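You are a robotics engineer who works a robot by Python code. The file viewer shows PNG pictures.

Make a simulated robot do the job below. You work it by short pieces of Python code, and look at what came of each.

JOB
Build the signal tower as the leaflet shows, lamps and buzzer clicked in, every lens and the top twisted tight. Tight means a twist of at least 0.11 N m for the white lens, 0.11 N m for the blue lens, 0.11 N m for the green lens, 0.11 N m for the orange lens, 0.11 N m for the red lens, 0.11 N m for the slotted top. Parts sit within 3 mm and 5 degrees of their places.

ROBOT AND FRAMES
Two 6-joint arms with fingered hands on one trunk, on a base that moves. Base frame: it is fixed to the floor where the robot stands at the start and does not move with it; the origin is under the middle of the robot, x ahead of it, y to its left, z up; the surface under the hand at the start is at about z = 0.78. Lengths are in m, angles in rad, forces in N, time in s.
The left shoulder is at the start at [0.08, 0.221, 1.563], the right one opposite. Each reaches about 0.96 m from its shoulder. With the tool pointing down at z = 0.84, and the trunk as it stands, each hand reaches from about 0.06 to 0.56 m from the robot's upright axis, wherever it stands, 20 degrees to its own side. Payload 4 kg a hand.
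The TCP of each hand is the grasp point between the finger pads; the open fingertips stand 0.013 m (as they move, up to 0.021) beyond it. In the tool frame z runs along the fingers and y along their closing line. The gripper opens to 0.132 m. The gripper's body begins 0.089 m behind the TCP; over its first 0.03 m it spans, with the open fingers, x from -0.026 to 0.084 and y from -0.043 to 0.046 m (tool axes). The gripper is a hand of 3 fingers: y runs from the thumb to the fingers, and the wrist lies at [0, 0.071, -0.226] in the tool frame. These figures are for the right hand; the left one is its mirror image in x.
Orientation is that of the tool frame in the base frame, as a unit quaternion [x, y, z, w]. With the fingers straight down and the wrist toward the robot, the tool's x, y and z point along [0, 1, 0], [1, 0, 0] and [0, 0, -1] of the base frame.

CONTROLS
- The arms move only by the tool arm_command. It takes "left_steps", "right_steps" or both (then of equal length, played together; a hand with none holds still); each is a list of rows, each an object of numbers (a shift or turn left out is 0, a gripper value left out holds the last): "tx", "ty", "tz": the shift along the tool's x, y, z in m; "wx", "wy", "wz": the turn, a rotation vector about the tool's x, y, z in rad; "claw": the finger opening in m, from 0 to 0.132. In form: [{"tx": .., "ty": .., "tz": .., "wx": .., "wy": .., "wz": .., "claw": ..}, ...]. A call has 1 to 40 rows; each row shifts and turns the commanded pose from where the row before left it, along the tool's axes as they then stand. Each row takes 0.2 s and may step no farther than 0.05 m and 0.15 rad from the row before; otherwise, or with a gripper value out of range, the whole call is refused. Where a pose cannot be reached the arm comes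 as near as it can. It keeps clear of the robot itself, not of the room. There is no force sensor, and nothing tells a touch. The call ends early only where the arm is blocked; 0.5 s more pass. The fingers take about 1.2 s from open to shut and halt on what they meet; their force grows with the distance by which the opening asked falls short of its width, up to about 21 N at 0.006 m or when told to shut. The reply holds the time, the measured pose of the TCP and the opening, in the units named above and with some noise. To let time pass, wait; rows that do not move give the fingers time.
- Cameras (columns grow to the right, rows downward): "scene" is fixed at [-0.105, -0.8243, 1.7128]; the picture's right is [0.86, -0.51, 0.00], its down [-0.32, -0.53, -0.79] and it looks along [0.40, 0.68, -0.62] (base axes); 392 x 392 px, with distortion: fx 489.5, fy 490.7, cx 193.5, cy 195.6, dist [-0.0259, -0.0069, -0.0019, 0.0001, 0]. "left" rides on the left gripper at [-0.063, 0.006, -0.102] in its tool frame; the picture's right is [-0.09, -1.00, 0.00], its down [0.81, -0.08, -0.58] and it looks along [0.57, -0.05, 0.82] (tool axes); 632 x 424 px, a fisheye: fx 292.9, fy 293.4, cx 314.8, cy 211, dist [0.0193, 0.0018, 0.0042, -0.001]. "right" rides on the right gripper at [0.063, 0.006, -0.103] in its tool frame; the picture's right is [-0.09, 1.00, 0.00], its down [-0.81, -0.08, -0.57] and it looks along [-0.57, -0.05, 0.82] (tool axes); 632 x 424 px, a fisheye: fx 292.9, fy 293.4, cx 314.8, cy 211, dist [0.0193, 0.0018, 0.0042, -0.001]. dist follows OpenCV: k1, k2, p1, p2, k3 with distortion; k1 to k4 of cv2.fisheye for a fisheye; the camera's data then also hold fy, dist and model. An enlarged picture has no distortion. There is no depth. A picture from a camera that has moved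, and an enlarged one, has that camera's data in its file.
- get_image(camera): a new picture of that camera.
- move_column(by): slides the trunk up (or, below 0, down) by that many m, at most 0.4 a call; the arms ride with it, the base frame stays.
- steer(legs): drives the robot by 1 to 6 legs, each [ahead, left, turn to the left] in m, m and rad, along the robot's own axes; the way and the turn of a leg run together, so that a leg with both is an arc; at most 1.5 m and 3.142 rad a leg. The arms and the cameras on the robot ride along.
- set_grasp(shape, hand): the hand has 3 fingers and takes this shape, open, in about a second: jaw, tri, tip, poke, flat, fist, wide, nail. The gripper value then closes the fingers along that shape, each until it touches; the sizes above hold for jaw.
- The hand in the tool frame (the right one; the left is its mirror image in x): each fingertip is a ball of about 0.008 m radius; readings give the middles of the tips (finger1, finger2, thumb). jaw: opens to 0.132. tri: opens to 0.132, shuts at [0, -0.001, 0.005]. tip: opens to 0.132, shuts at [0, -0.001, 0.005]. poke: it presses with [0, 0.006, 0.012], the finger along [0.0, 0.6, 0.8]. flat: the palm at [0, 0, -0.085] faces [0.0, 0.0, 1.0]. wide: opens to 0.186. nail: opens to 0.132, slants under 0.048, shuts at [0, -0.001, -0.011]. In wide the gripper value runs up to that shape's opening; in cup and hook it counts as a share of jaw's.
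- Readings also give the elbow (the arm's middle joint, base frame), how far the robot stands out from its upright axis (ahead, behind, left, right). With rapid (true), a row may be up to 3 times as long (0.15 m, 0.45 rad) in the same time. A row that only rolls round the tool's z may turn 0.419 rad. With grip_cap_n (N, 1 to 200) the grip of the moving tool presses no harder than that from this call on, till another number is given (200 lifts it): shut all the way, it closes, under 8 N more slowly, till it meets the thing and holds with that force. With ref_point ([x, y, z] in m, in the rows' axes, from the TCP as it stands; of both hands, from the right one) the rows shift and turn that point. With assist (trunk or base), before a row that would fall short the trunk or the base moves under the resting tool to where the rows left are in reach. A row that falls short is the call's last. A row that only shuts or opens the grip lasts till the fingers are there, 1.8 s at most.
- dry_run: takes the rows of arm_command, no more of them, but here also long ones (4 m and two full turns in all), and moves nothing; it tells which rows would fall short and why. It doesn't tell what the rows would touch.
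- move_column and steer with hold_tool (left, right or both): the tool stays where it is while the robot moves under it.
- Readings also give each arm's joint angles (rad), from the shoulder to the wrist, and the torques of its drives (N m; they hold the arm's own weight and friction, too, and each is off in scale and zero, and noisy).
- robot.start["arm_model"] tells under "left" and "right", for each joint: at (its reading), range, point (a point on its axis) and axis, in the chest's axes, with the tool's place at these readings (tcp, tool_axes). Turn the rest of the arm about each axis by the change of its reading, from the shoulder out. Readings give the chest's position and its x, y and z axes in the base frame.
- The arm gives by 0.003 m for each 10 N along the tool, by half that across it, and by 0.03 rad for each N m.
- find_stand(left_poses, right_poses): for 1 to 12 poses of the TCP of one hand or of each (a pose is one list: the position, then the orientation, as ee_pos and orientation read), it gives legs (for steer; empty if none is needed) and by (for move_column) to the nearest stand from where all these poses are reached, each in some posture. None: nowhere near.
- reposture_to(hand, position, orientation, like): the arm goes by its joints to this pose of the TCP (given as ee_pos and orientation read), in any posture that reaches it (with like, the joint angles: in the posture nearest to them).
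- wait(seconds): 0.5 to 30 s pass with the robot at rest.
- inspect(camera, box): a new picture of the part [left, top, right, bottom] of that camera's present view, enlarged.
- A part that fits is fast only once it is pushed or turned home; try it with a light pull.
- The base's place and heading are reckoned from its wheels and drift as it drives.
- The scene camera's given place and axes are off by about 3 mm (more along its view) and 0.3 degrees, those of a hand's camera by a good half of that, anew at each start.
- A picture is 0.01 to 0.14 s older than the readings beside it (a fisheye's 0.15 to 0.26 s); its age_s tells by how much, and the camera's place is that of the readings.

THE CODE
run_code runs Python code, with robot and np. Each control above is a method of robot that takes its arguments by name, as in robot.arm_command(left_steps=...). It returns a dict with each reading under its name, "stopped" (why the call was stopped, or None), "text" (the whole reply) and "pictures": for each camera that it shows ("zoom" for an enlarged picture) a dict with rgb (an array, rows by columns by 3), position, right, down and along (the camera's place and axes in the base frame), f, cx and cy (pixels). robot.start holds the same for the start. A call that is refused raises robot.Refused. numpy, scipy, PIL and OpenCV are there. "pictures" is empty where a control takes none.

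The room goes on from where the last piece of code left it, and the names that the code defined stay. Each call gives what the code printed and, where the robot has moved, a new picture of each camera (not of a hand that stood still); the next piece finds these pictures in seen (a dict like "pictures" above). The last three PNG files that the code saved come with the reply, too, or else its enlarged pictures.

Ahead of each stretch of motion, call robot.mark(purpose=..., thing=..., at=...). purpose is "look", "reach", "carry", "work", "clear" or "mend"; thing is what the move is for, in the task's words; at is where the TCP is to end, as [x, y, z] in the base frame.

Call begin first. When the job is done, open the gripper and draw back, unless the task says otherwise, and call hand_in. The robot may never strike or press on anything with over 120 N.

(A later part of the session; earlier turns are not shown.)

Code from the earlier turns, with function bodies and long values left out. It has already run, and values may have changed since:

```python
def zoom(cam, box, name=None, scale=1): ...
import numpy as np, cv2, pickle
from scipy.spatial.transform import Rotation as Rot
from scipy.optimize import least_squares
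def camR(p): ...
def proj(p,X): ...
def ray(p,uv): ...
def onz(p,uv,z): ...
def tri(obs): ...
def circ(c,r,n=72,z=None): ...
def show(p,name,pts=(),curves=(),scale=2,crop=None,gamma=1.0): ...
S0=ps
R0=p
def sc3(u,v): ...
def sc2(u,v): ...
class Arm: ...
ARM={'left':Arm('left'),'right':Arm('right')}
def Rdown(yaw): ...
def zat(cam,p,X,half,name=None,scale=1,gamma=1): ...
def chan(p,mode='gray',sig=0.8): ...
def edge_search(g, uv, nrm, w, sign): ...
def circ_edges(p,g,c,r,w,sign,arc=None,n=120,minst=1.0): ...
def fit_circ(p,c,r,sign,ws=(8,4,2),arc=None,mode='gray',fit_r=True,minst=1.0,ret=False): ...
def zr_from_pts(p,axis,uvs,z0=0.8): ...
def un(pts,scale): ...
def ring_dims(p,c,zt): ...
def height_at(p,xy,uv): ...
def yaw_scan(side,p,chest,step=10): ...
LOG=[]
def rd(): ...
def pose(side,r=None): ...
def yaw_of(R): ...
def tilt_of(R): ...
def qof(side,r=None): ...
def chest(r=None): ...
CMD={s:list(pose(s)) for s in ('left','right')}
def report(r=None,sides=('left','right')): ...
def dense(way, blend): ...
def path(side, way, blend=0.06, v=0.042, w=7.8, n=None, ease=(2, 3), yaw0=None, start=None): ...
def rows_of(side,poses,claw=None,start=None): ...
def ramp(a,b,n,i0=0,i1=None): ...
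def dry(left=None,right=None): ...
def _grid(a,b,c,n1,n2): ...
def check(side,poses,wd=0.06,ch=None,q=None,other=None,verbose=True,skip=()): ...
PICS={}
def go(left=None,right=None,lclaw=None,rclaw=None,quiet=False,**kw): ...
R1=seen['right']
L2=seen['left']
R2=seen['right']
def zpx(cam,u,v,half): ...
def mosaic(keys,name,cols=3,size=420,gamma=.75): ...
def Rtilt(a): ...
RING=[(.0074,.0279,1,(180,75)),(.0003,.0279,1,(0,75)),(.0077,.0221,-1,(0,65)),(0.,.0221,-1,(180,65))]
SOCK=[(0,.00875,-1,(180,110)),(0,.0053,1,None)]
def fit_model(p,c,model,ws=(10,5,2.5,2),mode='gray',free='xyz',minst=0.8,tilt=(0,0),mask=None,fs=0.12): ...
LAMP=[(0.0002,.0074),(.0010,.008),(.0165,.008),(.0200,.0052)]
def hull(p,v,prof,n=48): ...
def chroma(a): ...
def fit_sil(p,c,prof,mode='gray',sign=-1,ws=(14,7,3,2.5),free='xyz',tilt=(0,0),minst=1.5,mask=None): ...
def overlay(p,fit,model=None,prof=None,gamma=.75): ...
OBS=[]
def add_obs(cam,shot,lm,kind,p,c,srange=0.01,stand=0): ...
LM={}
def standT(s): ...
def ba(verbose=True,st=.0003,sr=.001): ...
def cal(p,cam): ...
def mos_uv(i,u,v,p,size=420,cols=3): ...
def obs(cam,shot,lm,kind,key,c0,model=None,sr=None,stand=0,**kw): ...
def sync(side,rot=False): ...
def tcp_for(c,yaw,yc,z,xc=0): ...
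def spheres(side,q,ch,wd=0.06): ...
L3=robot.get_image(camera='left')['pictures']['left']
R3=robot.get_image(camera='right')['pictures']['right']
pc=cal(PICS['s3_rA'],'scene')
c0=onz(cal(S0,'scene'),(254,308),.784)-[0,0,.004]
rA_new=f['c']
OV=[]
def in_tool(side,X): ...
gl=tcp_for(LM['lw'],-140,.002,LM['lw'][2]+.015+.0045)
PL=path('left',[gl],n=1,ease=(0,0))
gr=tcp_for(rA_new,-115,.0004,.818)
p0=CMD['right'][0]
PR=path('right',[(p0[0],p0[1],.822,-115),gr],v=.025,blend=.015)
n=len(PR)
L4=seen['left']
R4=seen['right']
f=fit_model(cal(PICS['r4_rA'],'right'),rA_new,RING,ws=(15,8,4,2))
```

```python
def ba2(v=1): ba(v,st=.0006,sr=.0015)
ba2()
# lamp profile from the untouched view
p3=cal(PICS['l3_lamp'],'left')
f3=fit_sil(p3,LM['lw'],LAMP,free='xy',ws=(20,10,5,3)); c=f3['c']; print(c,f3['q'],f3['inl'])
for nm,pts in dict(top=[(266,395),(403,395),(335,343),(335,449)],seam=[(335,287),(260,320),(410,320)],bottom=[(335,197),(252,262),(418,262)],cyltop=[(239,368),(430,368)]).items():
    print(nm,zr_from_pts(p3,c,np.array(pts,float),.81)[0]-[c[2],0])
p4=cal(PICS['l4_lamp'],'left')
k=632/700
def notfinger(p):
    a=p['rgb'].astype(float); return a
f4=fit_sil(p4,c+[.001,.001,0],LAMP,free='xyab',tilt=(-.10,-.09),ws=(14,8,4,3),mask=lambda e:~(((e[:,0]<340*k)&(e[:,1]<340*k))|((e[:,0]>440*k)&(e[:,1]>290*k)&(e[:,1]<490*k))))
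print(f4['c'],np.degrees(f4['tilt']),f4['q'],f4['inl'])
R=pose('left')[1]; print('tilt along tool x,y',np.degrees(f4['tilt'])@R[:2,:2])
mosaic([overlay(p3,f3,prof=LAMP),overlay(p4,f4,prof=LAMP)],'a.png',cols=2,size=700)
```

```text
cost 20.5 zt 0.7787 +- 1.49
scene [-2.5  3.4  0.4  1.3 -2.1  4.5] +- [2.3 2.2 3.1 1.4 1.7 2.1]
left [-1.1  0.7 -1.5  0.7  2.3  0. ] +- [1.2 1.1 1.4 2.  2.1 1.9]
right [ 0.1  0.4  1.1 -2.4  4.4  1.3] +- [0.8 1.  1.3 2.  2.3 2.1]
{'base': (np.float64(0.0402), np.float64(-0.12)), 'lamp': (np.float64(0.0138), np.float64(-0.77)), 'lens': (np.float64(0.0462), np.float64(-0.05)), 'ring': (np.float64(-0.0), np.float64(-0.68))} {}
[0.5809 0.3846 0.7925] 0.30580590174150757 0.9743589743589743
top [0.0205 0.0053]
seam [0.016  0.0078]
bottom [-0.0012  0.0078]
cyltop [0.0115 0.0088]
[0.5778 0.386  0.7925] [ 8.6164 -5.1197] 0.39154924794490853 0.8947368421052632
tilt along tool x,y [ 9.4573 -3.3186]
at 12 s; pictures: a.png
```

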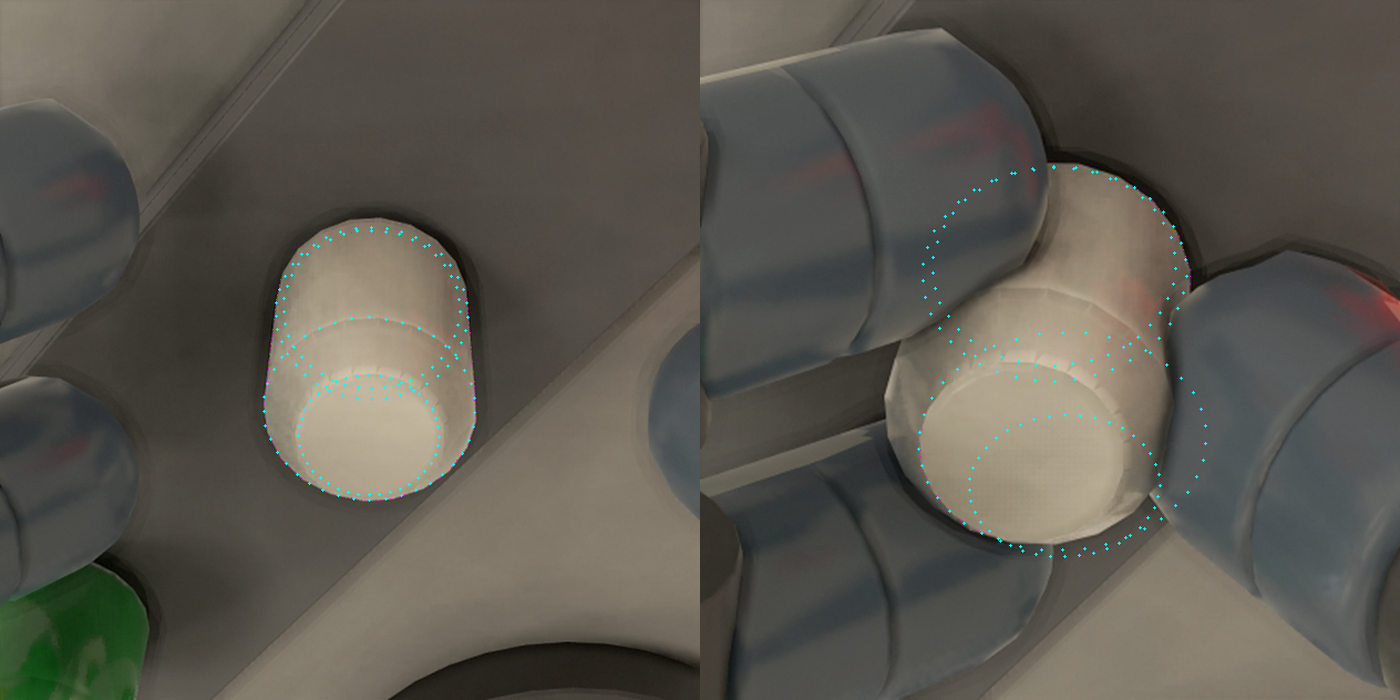

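```python
def fit_pts(p,c,items,zsig=0.0005,tilt=(0,0),scale=1.0):
    o=np.array(p['position']); D=[(dz,r,ray(p,un(pts,scale))) for dz,r,pts in items]; c=np.array(c,float)
    def f(u):
        Rt=Rtilt(u[3:]); oo=Rt.T@(o-u[:3]); out=[]
        for dz,r,d in D:
            dd=d@Rt; X=oo+dd*((dz-oo[2])/dd[:,2])[:,None]; out.append((np.hypot(X[:,0],X[:,1])-r)/.0001)
        return np.r_[np.concatenate(out),(u[2]-c[2])/zsig]
    s=least_squares(f,np.r_[c,tilt],x_scale=[1e-3]*3+[.03]*2); sig=np.sqrt(np.diag(np.linalg.inv(s.jac.T@s.jac)))
    return dict(c=s.x[:3],tilt=s.x[3:],q=np.abs(s.fun).max()*.1,E=[],sig=sig)
LT,LS,LB=(.0204,.0053),(.0162,.0079),(.0002,.0074)
LAMP=[(0.0002,.0074),(.0010,.0079),(.0162,.0079),(.0204,.0053)]
g3=fit_pts(p3,c,[LT+([(266,395),(403,395),(335,343),(335,449)],),LS+([(335,287),(260,320),(410,320)],),LB+([(335,197),(272,222),(398,222)],)])
print(g3['c'],np.degrees(g3['tilt'])@R[:2,:2],g3['q'])
f4=fit_pts(p4,c,[LT+([(221,450),(425,458),(322,362),(322,543)],),LS+([(325,288),(400,302),(440,333),(250,312)],),LB+([(360,162),(430,183),(465,215)],)],scale=700/632)
print(f4['c'],np.degrees(f4['tilt']),'tool x,y',np.degrees(f4['tilt'])@R[:2,:2],f4['q'],f4['sig'])
print('axis at grip height, tool',in_tool('left',f4['c']+Rtilt(f4['tilt'])@[0,0,.015]))
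mosaic([overlay(p3,g3,prof=LAMP),overlay(p4,f4,prof=LAMP)],'a.png',cols=2,size=700)
```

```text
[0.5798 0.3857 0.793 ] [ 4.0164 -0.8465] 0.2956840886436238
[0.5782 0.3867 0.7939] [-3.3303 -4.6099] tool x,y [1.396 5.513] 0.4390441863294696 [0.0002 0.0001 0.0004 0.0091 0.0056]
axis at grip height, tool [-0.0041  0.004   0.0021]
at 12 s; pictures: a.png
```

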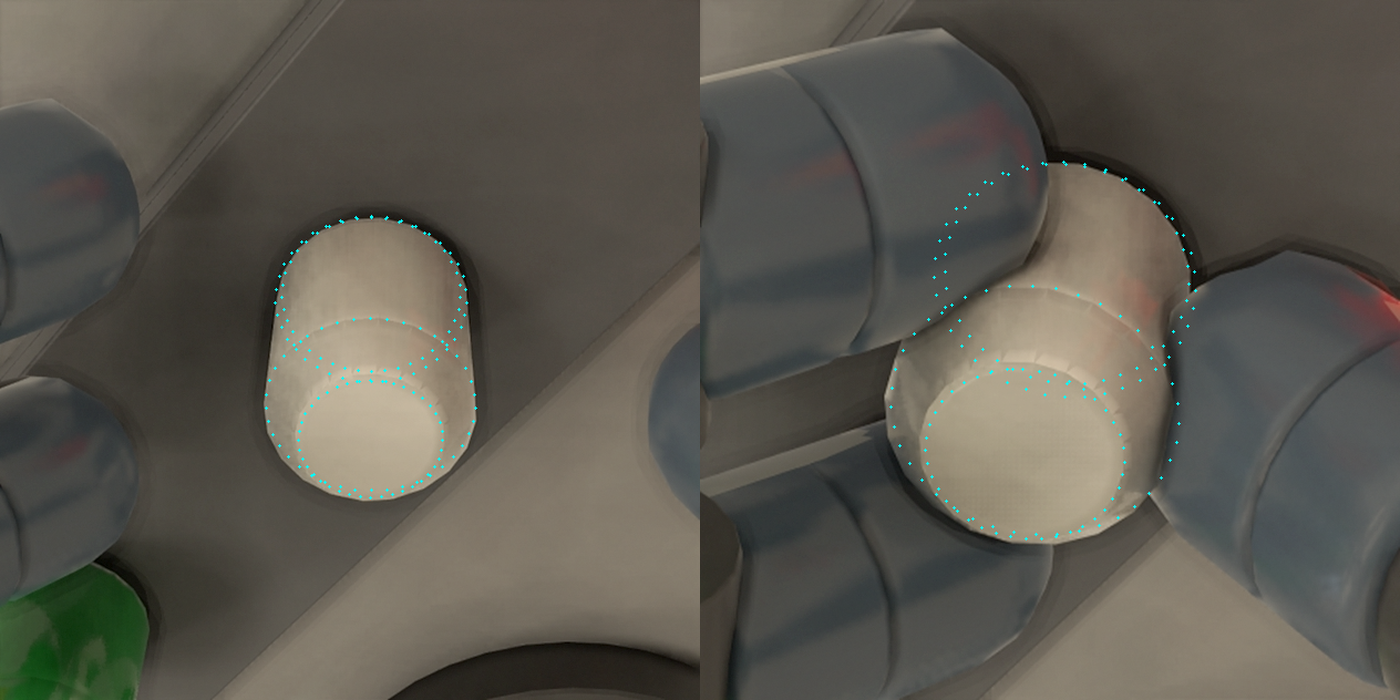

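```python
lib7 = r'''
TILT={'left':np.zeros(3),'right':np.zeros(3)}   # tool-frame rotation vector on top of straight down
def split(R,yawref=None):
    y=yaw_of(R)
    for i in range(3):
        E=Rot.from_matrix(Rdown(y).T@R).as_rotvec(); y-=np.degrees(E[2])
    if yawref is not None: y+=360*np.round((yawref-y)/360)
    return y,Rot.from_matrix(Rdown(y).T@R).as_rotvec()
def Rtool(side,yaw,T=None): return Rdown(yaw)@Rot.from_rotvec(TILT[side] if T is None else T).as_matrix()
def path(side,way,blend=0.06,v=0.042,w=7.8,n=None,ease=(2,3),yaw0=None,start=None,ref=(0,0,0),tspan=(0,1)):
    p,R=start if start is not None else CMD[side]; ref=np.array(ref,float)
    y0,E=split(R,way[0][3] if yaw0 is None else yaw0); T=TILT[side]
    P=dense([list(p+R@ref)+[y0]]+[list(x) for x in way],blend); d=np.diff(P,axis=0)
    s=np.r_[0,np.cumsum(np.maximum(np.linalg.norm(d[:,:3],axis=1)/v,np.abs(d[:,3])/w))+1e-9*np.arange(1,len(d)+1)]
    def prof(N):
        k=np.arange(N)+.5; return np.minimum(1,np.minimum(k/max(ease[0],.5),(N-k)/max(ease[1],.5)))
    N=1
    while prof(N).sum()<max(s[-1],np.linalg.norm(T-E)/.04): N+=1
    if n is not None: N=max(N,n)
    u=np.cumsum(prof(N)); u=u/u[-1]
    Q=np.stack([np.interp(u*s[-1],s,P[:,k]) for k in range(4)],1); out=[]
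    for i in range(N):
        k=np.clip((u[i]-tspan[0])/(tspan[1]-tspan[0]),0,1)
        Ri=Rdown(Q[i,3])@Rot.from_rotvec(E*(1-k)+T*k).as_matrix(); out.append((Q[i,:3]-Ri@ref,Ri))
    return out
def lamp_way(c,yaw,z): return (c[0],c[1],z,yaw)
'''
open('lib7.py','w').write(lib7); exec(lib7)
TILT['right']=np.array([np.radians(-1.1),0,0]); TILT['left']=np.array([np.radians(-5.5),0,0])
REFL=np.array([-.001,.002,.0195])   # lamp's body bottom in the tool frame (rough)
p0=CMD['left'][0]+CMD['left'][1]@REFL; B=LM['base']
PL=path('left',[(p0[0],p0[1],.85,-140),(B[0]+.02,B[1]+.04,.875,-166),(B[0],B[1],.847,-170)],blend=[.03,.03],ref=REFL,tspan=(.15,.8),ease=(4,3))
PR=path('right',[tcp_for((.3999,-.2478),-115,.0004,.792)],v=.008)
qr=check('right',PR,.076); ql=check('left',PL,.01,other=qr,skip=('lw',)); 
print(np.array([p for p,R in PL[:6]]),np.array([p for p,R in PR]))
rr=robot.dry_run(left_steps=rows_of('left',PL)); print(rr['text'])
```

```text
right: n=6 ikerr 0.0000 margin 0.779 (5, 0) maxdq 0.03 qend [ 0.28 -0.09  1.27  0.74 -1.17  1.43] {}
left: n=13 ikerr 0.0000 margin 0.406 (6, 6) maxdq 0.16 qend [-0.36 -0.09  1.51 -0.37 -0.92 -2.46] {'lg': (0.013, 'finger', 0), 'lr': (0.022, 'finger', 0), 'tower': (0.026, 'finger', 12)}
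[[0.5815 0.3864 0.8169]
 [0.5815 0.3864 0.8313]
 [0.5804 0.3842 0.855 ]
 [0.5686 0.3607 0.8722]
 [0.5515 0.3266 0.8758]
 [0.5344 0.2924 0.8793]] [[ 0.4002 -0.2474  0.8161]
 [ 0.4002 -0.2474  0.8106]
 [ 0.4001 -0.2474  0.8031]
 [ 0.4001 -0.2474  0.797 ]
 [ 0.4001 -0.2474  0.7932]
 [ 0.4001 -0.2474  0.792 ]]
every row is in reach
left fingertips at the last pose, as now bent (base frame): [[0.429, 0.119, 0.859], [0.435, 0.096, 0.86], [0.454, 0.111, 0.86]]
at 12 s; pictures: scene
```

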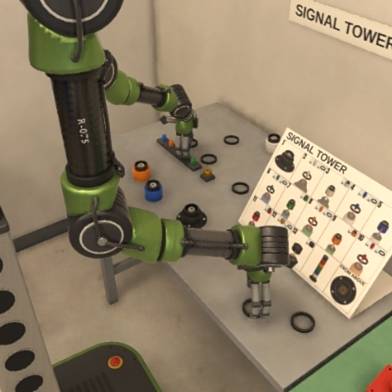

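```python
robot.mark(purpose='carry',thing='white lamp (the right hand reaches around the first ring)',at=list(map(float,PL[-1][0])))
r=go(PL,PR)
L5=robot.get_image(camera='left')['pictures']['left']; R5=robot.get_image(camera='right')['pictures']['right']
PICS['l5_t']=zat('left',L5,LM['base']+[0,0,.015],65); PICS['r5_rA']=zat('right',R5,[.3999,-.2478,.783],120)
PICS['s5_t']=zat('scene',S0,LM['base']+[0,0,.02],32); PICS['r5_t']=zat('right',R5,LM['base']+[0,0,.02],30)
mosaic(['l5_t','r5_rA','s5_t','r5_t'],'a.png',cols=2,size=632)
```

```text
t 16.4 stopped None chest [0.0014, -0.0003, 1.5627] base [-0.0035, -0.0006, 0.004]
 left: p [0.441  0.1081 0.8655] yaw -170.1 tilt [-5.45 -0.8 ] w 0.0069 | meas-cmd mm [-2.  -0.9 -0.7] rot deg [ 0.15  0.04 -0.1 ]
    tips [[-0.0119, 0.0117, 0.0048], [0.0119, 0.0085, 0.0054], [-0.0009, -0.0114, 0.0031]] q [-0.367 -0.091  1.506 -0.375 -0.918 -2.45 ] tq [ 1.08  9.68  8.79 -0.44  0.25  0.15]
 right: p [ 0.4009 -0.2468  0.7941] yaw -114.8 tilt [-0.1  -0.45] w 0.0767 | meas-cmd mm [0.8 0.6 2.1] rot deg [ 0.55 -0.36  0.18]
    tips [[0.012, 0.0459, 0.0052], [-0.0118, 0.0463, 0.0054], [0.0001, -0.0472, 0.0041]] q [ 0.291 -0.094  1.274  0.749 -1.182  1.417] tq [ 0.63  4.68  6.2   0.55  0.35 -0.25]
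at 16 s; pictures: scene, right, left, a.png
```

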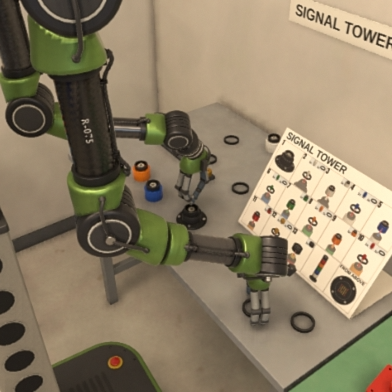

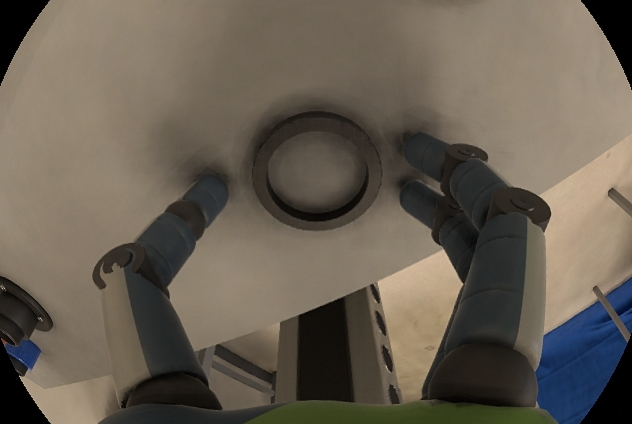

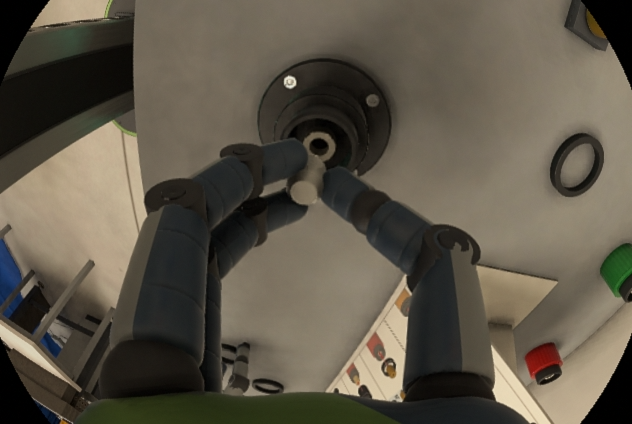

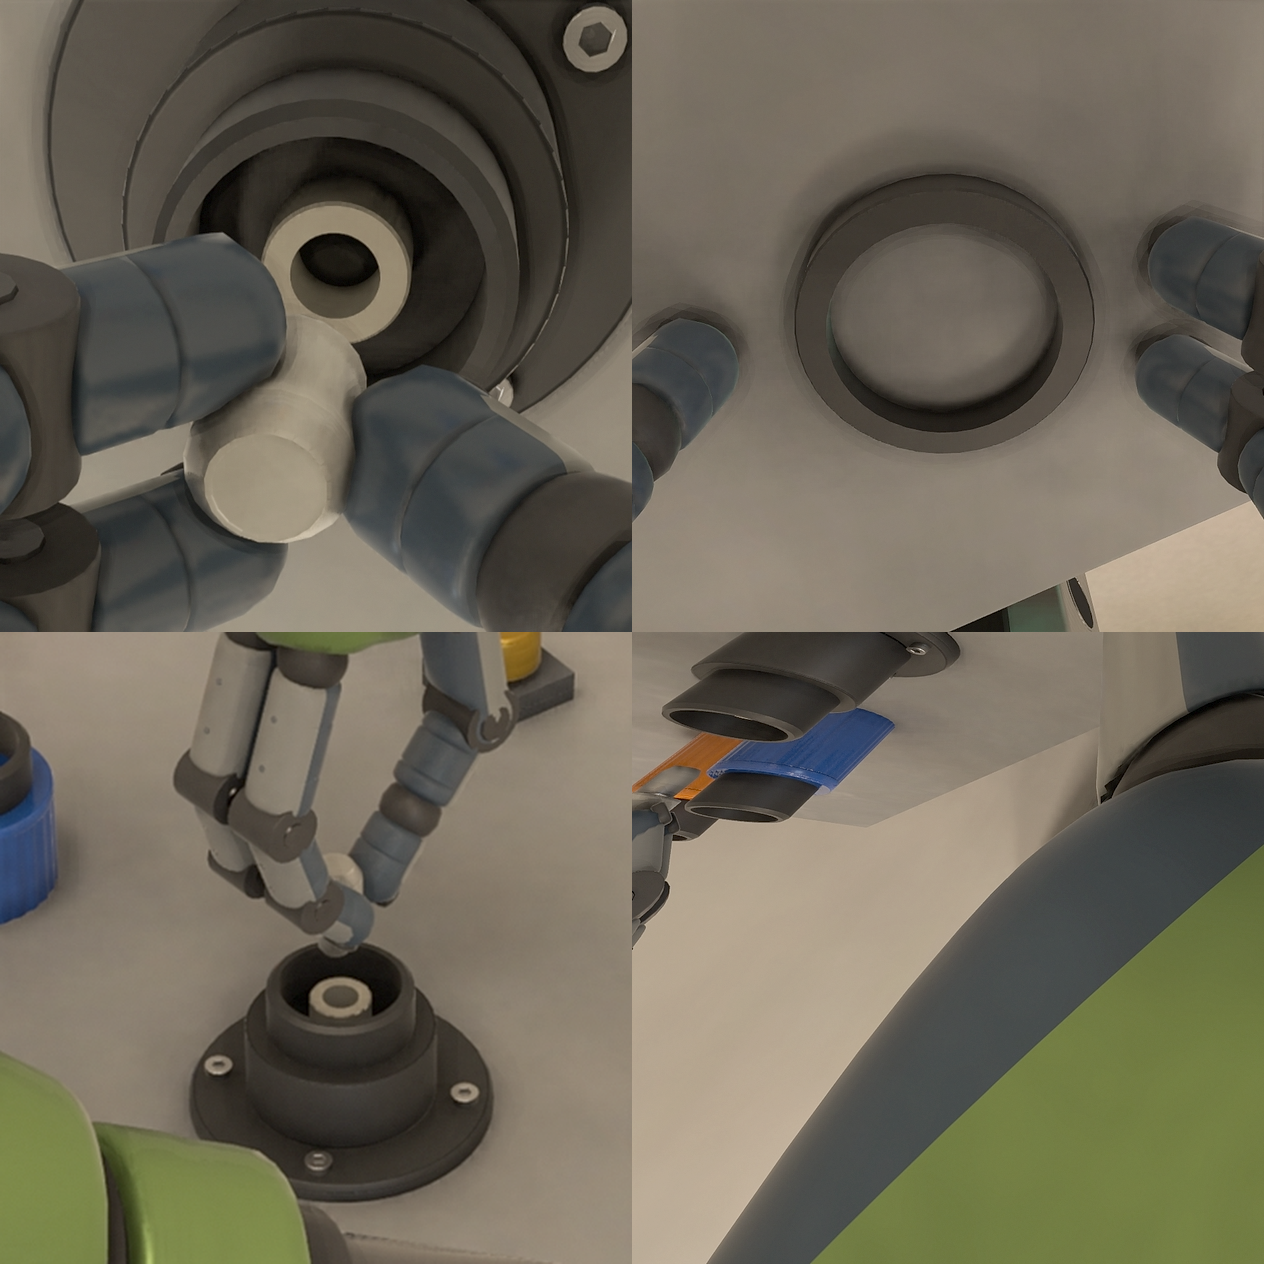

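```python
PICS['l5_back']=zpx('left',535,365,55)
show(PICS['l5_back'],'c.png',scale=1.4,gamma=.7)
show(PICS['s5_t'],'a.png',crop=(160,110,260,270),scale=7,gamma=.8)
PICS['l5_lamp']=zpx('left',310,168,42)
show(PICS['l5_lamp'],'b.png',scale=1.6,gamma=1.1)
```

```text
at 16 s; pictures: c.png, a.png, b.png
```

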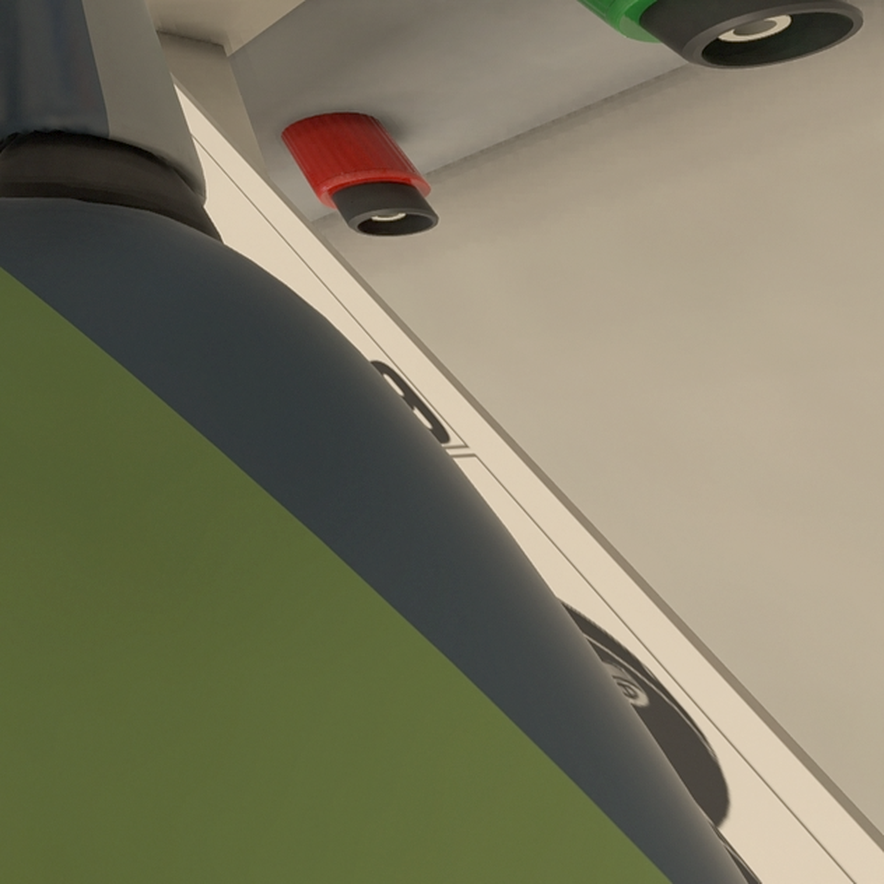

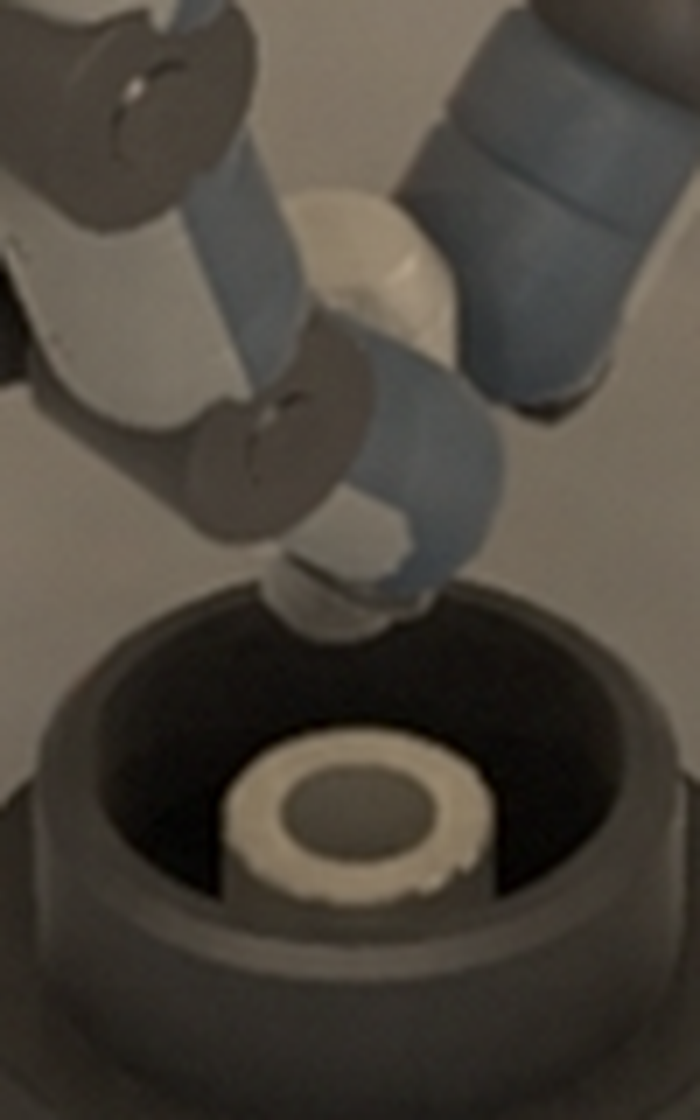

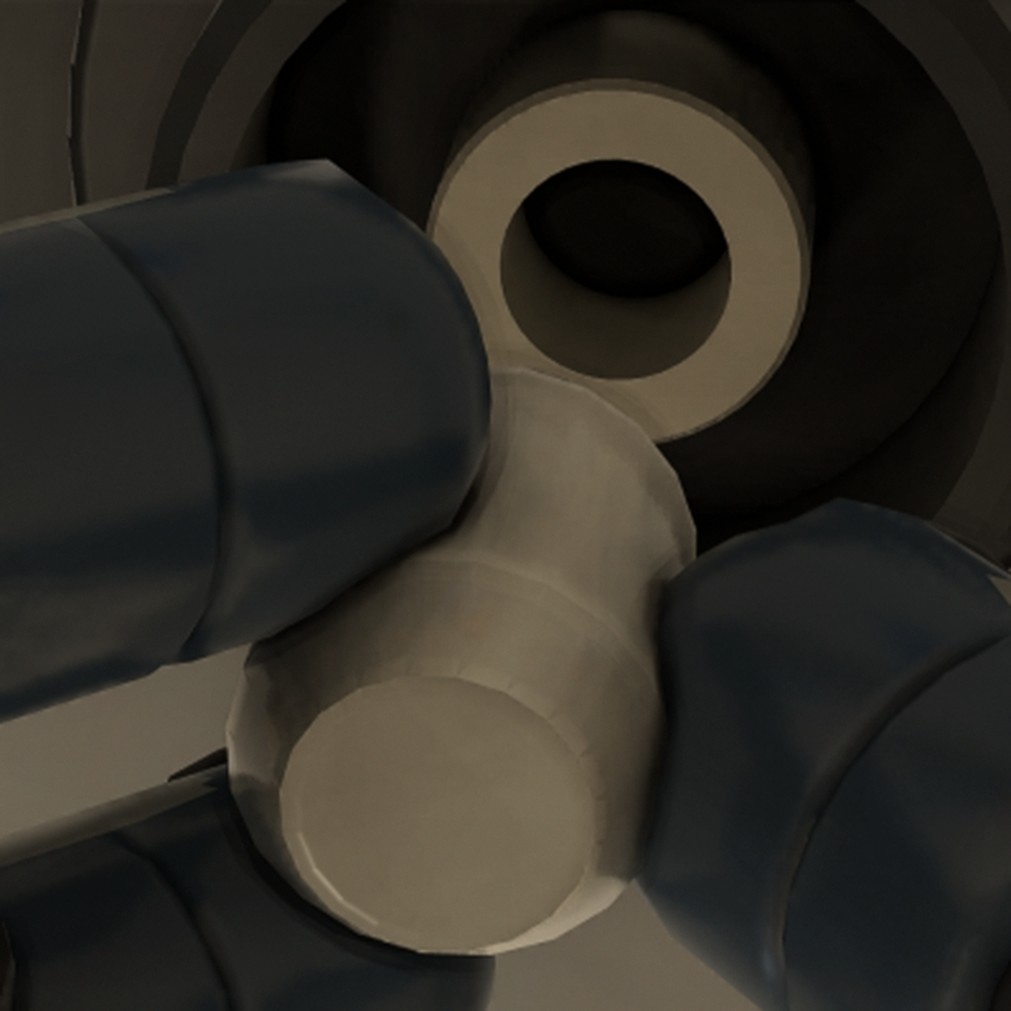

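```python
PICS['l5_r4']=zpx('left',577,165,45)
obs('left',5,'base','base','l5_lamp',LM['base'],ws=(40,20,10,4,2),sr=.006); obs('left',5,'r4','ring','l5_r4',LM['r4'],ws=(15,8,4,2),sr=.008)
obs('left',4,'r1','ring','l4_r1',LM['r1'],sr=.008); obs('left',4,'r2','ring','l4_r2',LM['r2'],sr=.008)
obs('right',4,'rA2','ring','r4_rA',[.3999,-.2478,.779],ws=(15,8,4,2),sr=.006); obs('right',5,'rA2','ring','r5_rA',[.3999,-.2478,.779],ws=(15,8,4,2),sr=.006)
obs('scene',3,'rA2','ring','s3_rA',onz(PICS['s3_rA'],proj(cal(PICS['s3_rA'],'scene'),[.3999,-.2478,.779]),.78),ws=(5,3,2))
for o in OBS:
    if o['kind']=='ring' and o['cam']!='scene': o['sr']=max(o['sr'],.006)
mosaic(OV,'a.png',cols=4,size=380); OV=[]
ba2(); print(LM['base'],LM['shots'][('left',5)]*1000)
# lamp profile from the untouched white lamp
ps_=cal(PICS['s_la'],'scene'); p3=cal(PICS['l3_lamp'],'left')
es=fit_sil(ps_,LM['lw'],LAMP,free='xy',ws=(5,3,2))['E'][0]; e3=fit_sil(p3,LM['lw'],LAMP,free='xy',ws=(20,10,5,3))['E'][0]
def hd(p,c,prof,e,tilt=(0,0)):
    _,H=hull(p,np.r_[c,tilt],prof); return (e@H.equations[:,:2].T+H.equations[:,2]).max(1)*np.dot(c-p['position'],p['along'])/p['f']*1000
def cd(p,c,dz,r,pts,tilt=(0,0)):
    Rt=Rtilt(tilt); oo=Rt.T@(p['position']-c); dd=ray(p,pts)@Rt; X=oo+dd*((dz-oo[2])/dd[:,2])[:,None]; return (np.hypot(X[:,0],X[:,1])-r)*1000
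zm=LM['lw'][2]+.011
def f(v):
    r,rt,zs,zt_,rb=v[:5]; prof=[(0,rb),(r-rb,r),(zs,r),(zt_,rt)]; z0=zm-zt_/2
    c1=np.r_[v[5:7],z0]; c2=np.r_[v[7:9],z0]
    return np.r_[(hd(ps_,c1,prof,es)-v[9])*.5,hd(p3,c2,prof,e3),3*cd(p3,c2,zt_,rt,np.array([(266,395),(403,395),(335,343)])),3*cd(p3,c2,zs,r,np.array([(335,287),(260,320),(410,320)])),(rb-r+.0006)*1000]
s=least_squares(f,[.008,.0053,.0162,.0204,.0074,*LM['lw'][:2],*LM['lw'][:2],0],x_scale=[1e-3]*9+[1],loss='soft_l1',f_scale=.1); print(s.x,np.median(np.abs(s.fun)))
```

```text
l5_lamp base [0.4397 0.1099 0.8197] q 0.012 n 116 inl 1.00
l5_r4 r4 [0.6465 0.1563 0.7763] q 0.034 n 260 inl 0.94
l4_r1 r1 [0.6465 0.4707 0.7761] q 0.038 n 217 inl 1.00
l4_r2 r2 [0.648  0.3465 0.7777] q 0.072 n 111 inl 1.00
r4_rA rA2 [ 0.4012 -0.2476  0.7787] q 0.041 n 187 inl 1.00
r5_rA rA2 [ 0.4015 -0.2485  0.7797] q 0.086 n 213 inl 0.95
s3_rA rA2 [ 0.4011 -0.2556  0.7895] q 0.126 n 296 inl 0.65
cost 31.1 zt 0.7788 +- 1.43
scene [-1.9  3.5  1.2  1.3 -2.7  4.2] +- [2.1 2.1 2.5 1.3 1.5 1.9]
left [-1.4  0.6 -0.9  0.8  2.9  0.2] +- [0.8 1.  1.3 1.9 1.7 1.6]
right [ 0.1  0.6  1.  -2.1  4.1  0.8] +- [0.8 1.  1.2 1.9 2.2 1.9]
{'base': (np.float64(0.0402), np.float64(-0.58)), 'lamp': (np.float64(0.0138), np.float64(-0.71)), 'lens': (np.float64(0.0462), np.float64(-0.0)), 'ring': (np.float64(-0.0), np.float64(-0.35))} {}
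[0.4388 0.1092 0.8191] [-0.1149 -0.1062 -0.084   0.0774  0.3422  0.5183]
[0.0078 0.0054 0.0167 0.021  0.0072 0.5788 0.3841 0.58   0.3853 0.1584] 0.03665741130851918
at 16 s; pictures: a.png
```

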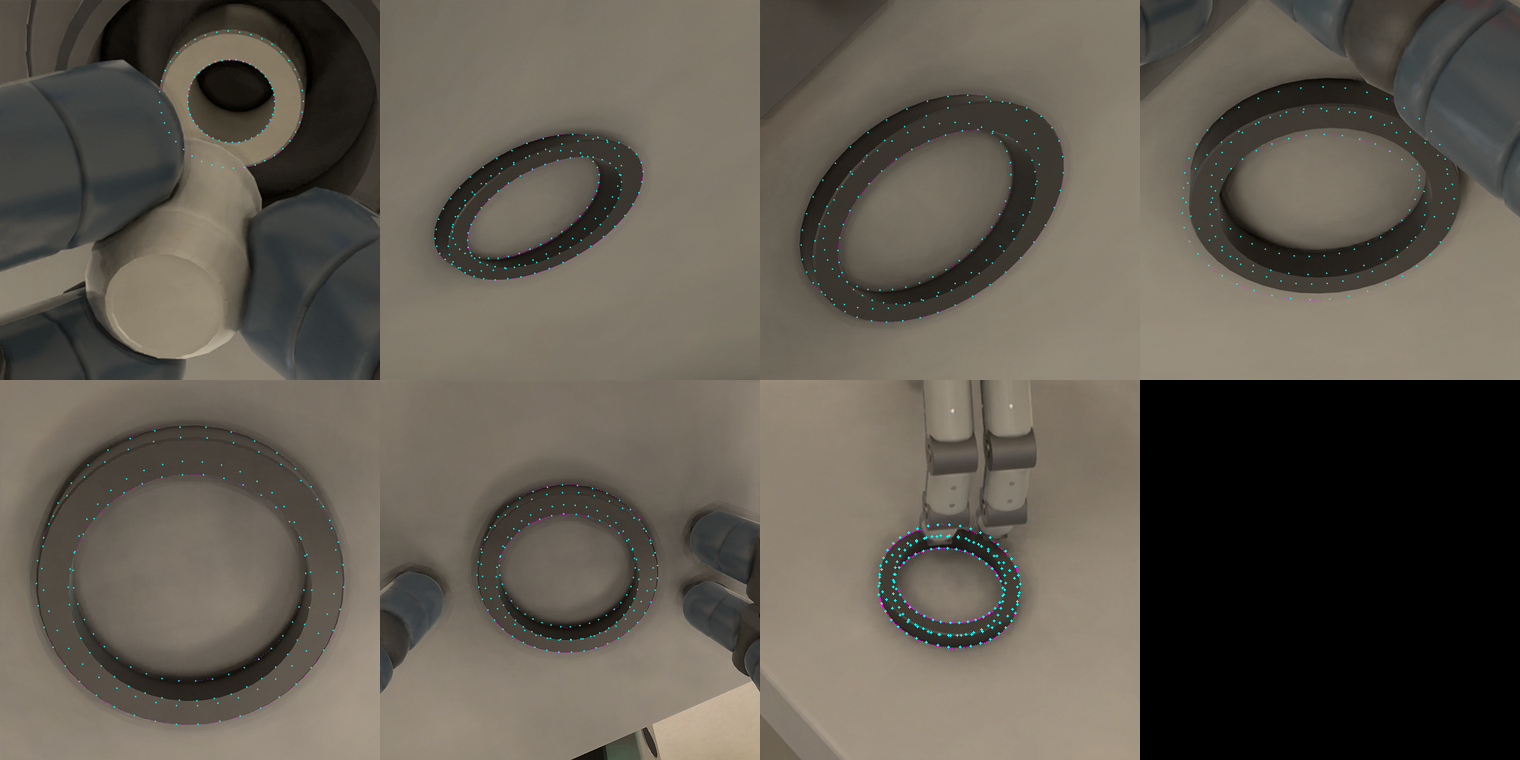

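```python
OBS[:]=[o for o in OBS if not (o['cam']=='scene' and o['lm']=='rA2')]
obs('left',4,'r2','ring','l4_r2',LM['r2'],sr=.008,ws=(30,15,8,4,2)); OV=[]
LAMP=[(0,.0072),(.0006,.0078),(.0167,.0078),(.021,.0054)]; LT,LS=(.021,.0054),(.0167,.0078)
ba2(0)
def anchor(p,cam,c,model=SOCK,free='xyz',ws=(40,20,10,4,2),c0=None,**kw):
    """calibrated camera, shifted so that the fitted feature falls on c"""
    q=cal(p,cam); f=fit_model(q,c if c0 is None else c0,model,free=free,ws=ws,**kw)
    q['position']=q['position']+(np.array(c)-f['c']); print('anchor',cam,((f['c']-c)*1000).round(2),'q %.3f n %d inl %.2f'%(f['q'],f['n'],f['inl'])); return q,f
B=LM['base'].copy()
ql,_=anchor(PICS['l5_lamp'],'left',B); qs,_=anchor(PICS['s5_t'],'scene',B,free='xy',ws=(4,2.5,2))
sp=lambda pts,crop,k: un(pts,k)+np.array(crop[:2])
top=un([(281,808),(595,825),(430,676),(320,712),(545,722)],1.6); seam=un([(440,560),(540,582),(600,615),(645,665)],1.6)
sil=un([(520,367),(590,388),(650,437),(685,490),(696,550),(470,954),(420,950),(228,735),(245,665),(590,922)],1.6)
ssil=sp([(335,190),(385,200),(440,262),(459,320),(459,355)],(160,110),7)
pin=sp([(335,642),(262,585),(285,625),(380,632)],(160,110),7)
def f(v):
    c,t,Lp=v[:3],v[3:5],v[5]
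    return np.r_[cd(ql,c,*LT,top,t),cd(ql,c,*LS,seam,t),hd(ql,c,LAMP,sil,t),hd(qs,c,LAMP,ssil,t)-.1,hd(qs,c,[(0,.0049),(-Lp+.001,.0049),(-Lp,.0039)],pin,t)]/.1
s=least_squares(f,[B[0],B[1],.846,0,0,.009],x_scale=[1e-3]*3+[.03]*2+[1e-3]); v=s.x; sig=np.sqrt(np.diag(np.linalg.inv(s.jac.T@s.jac)))
print('c-B mm',(v[:3]-B)*1000,'tilt',np.degrees(v[3:5]),'Lp',v[5],'sig',sig*[1e3,1e3,1e3,57,57,1e3]); print((s.fun*.1).round(2))
tip=v[:3]+Rtilt(v[3:5])@[0,0,-v[5]]; print('tip-B',(tip-B)*1000,'lamp bottom in tool',in_tool('left',v[:3]),CMD['left'][1].T@(v[:3]-CMD['left'][0]))
ft=dict(c=v[:3],tilt=v[3:5],E=[]); PF=LAMP+[(-v[5]+.001,.0049),(-v[5],.0039)]
o=overlay(qs,ft,prof=PF); o['rgb']=o['rgb'][110:270,130:290]
mosaic([overlay(ql,ft,prof=PF),o],'a.png',cols=2,size=750)
```

```text
l4_r2 r2 [0.6486 0.3479 0.7762] q 0.049 n 212 inl 0.99
anchor left [-0.02  0.76  2.39] q 0.010 n 116 inl 1.00
anchor scene [ 0.01 -0.01  0.  ] q 0.001 n 160 inl 0.97
c-B mm [-1.894  -0.6671 28.2632] tilt [0.0797 1.0765] Lp 0.009118589976088765 sig [0.0506 0.062  0.0693 0.1897 0.2038 0.1273]
[-0.02 -0.1   0.17  0.21  0.02 -0.11 -0.15 -0.03 -0.03  0.18  0.16 -0.02
 -0.05 -0.23 -0.1  -0.2   0.16  0.12  0.15  0.09  0.17 -0.01  0.43  0.39
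  0.01  0.09 -0.08  0.07]
tip-B [-1.9067 -0.8384 19.1462] lamp bottom in tool [-0.0012  0.002   0.0187] [-0.0007  0.0041  0.0196]
at 16 s; pictures: a.png
```

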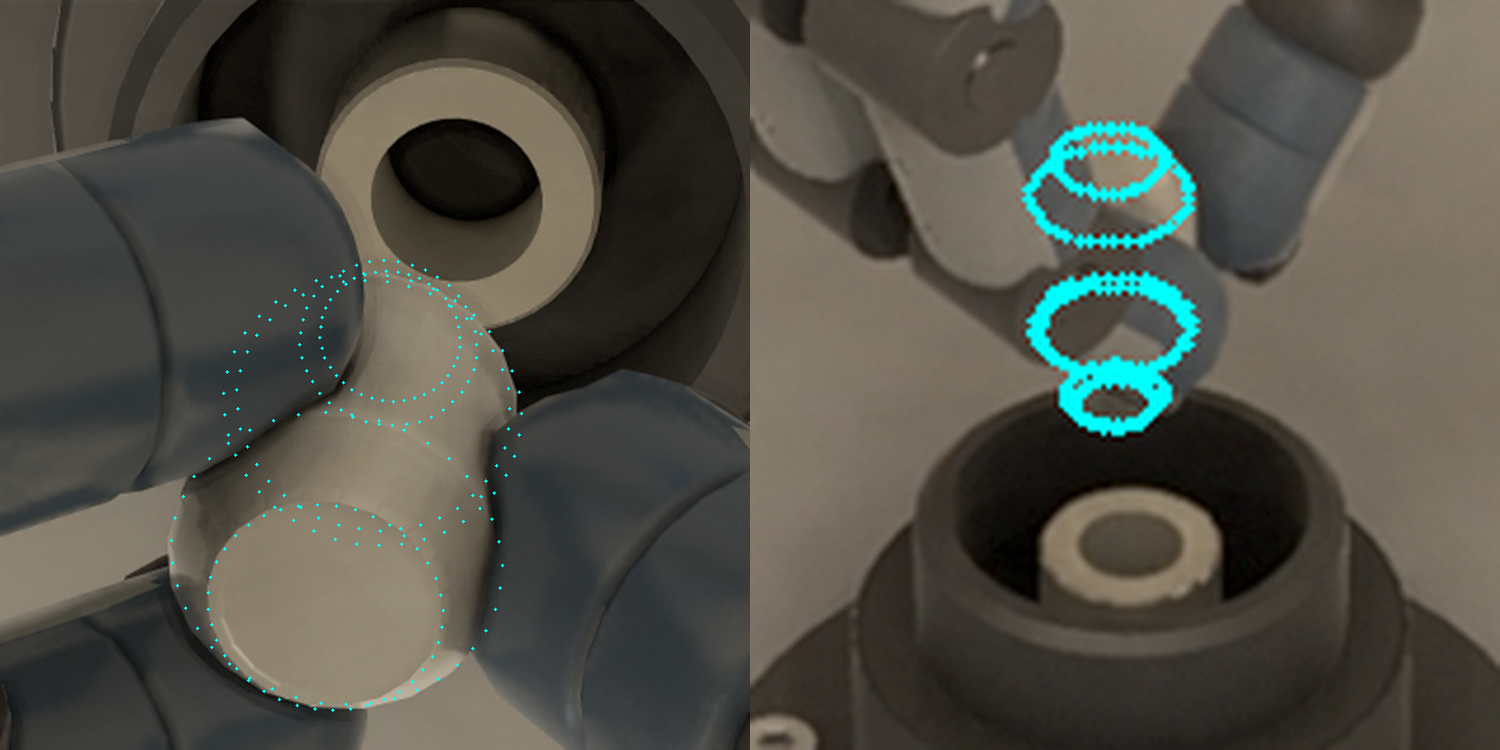

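```python
ql,fq=anchor(PICS['l5_lamp'],'left',B,free='xy')
print(fit_circ(ql,B,.0053,1,ws=(6,3,2)),fit_circ(ql,B,.009,-1,ws=(6,3,2),arc=(90,50),fit_r=True))
def f(v):
    c,t,Lp=v[:3],v[3:5],v[5]
    return np.r_[cd(ql,c,*LT,top,t),cd(ql,c,*LS,seam,t),hd(ql,c,LAMP,sil,t),hd(qs,c,LAMP,ssil,t)-.1,hd(qs,c,[(0,v[6]),(-Lp+.001,v[6]),(-Lp,v[6]-.001)],pin,t)]/.1
s=least_squares(f,[B[0],B[1],.846,0,0,.009,.0049],x_scale=[1e-3]*3+[.03]*2+[1e-3]*2); v=s.x
print('c-B mm',(v[:3]-B)*1000,'tilt',np.degrees(v[3:5]),'Lp,r',v[5:]); print((s.fun*.1).round(2))
tip=v[:3]+Rtilt(v[3:5])@[0,0,-v[5]]; print('tip-B',(tip-B)*1000)
lampfit=v.copy()
```

```text
anchor left [ 0.15 -0.27  0.  ] q 0.034 n 79 inl 1.00
(array([0.4389, 0.1094, 0.8189]), np.float64(0.005377342928534636), 0.00020327658021299447, 120) (array([0.4382, 0.1097, 0.8189]), np.float64(0.00832489734439258), 0.008282647109740873, 57)
c-B mm [-1.8467 -0.6936 28.4925] tilt [-0.5041  0.6121] Lp,r [0.0092 0.0051]
[ 0.08  0.04  0.17  0.22  0.08 -0.03 -0.05  0.08  0.1   0.31  0.24  0.01
 -0.05 -0.26  0.15  0.04  0.38  0.3   0.37  0.01  0.12 -0.06  0.44  0.39
  0.03  0.01 -0.07  0.03]
tip-B [-1.7656 -0.7922 19.2698]
at 16 s; pictures: none, as the robot has not moved
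```

```python
def rel(side,d,steps):
    p,R=CMD[side]; d=np.array(d,float); return [(p+d*np.array(s),R) for s in steps]
PL=rel('left',[.0018,.0008,-.0175],[(.6,.6,.25),(1,1,.6),(1,1,.88),(1,1,1)])
PR=[tuple(CMD['right'])]*4
robot.mark(purpose='carry',thing='white lamp (the right hand grips the first ring)',at=list(map(float,PL[-1][0])))
r=go(PL,PR,rclaw=[.062,.048,.03,0.0])
PICS['l6_lamp']=zpx('left',310,168,42); PICS['s6_t']=zat('scene',S0,LM['base']+[0,0,.02],32); PICS['r6']=zpx('right',317,172,100)
o=dict(rgb=PICS['s6_t']['rgb'][130:290,130:290])
mosaic(['l6_lamp',o,'r6'],'a.png',cols=2,size=700)
```

```text
t 17.9 stopped None chest [0.0011, 0.0002, 1.563] base [-0.0035, -0.0006, 0.004]
 left: p [0.4448 0.1108 0.8456] yaw -170.1 tilt [-5.45 -0.8 ] w 0.0069 | meas-cmd mm [-0.   1.  -3.1] rot deg [ 0.15  0.04 -0.1 ]
    tips [[-0.0119, 0.0117, 0.0048], [0.0119, 0.0085, 0.0054], [-0.0009, -0.0114, 0.0031]] q [-0.361 -0.073  1.436 -0.389 -0.867 -2.429] tq [ 1.18  8.78  9.04 -0.31  0.23 -0.02]
 right: p [ 0.4026 -0.2448  0.7937] yaw -115.0 tilt [-0.24 -0.53] w 0.0484 | meas-cmd mm [2.5 2.6 1.7] rot deg [ 0.46 -0.23  0.04]
    tips [[0.0119, 0.0275, 0.0055], [-0.0117, 0.0268, 0.0051], [-0.0002, -0.037, 0.003]] q [ 0.286 -0.094  1.272  0.749 -1.176  1.421] tq [ 0.92  3.27  6.02 -0.39  0.17 -0.03]
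at 18 s; pictures: scene, right, left, a.png
```

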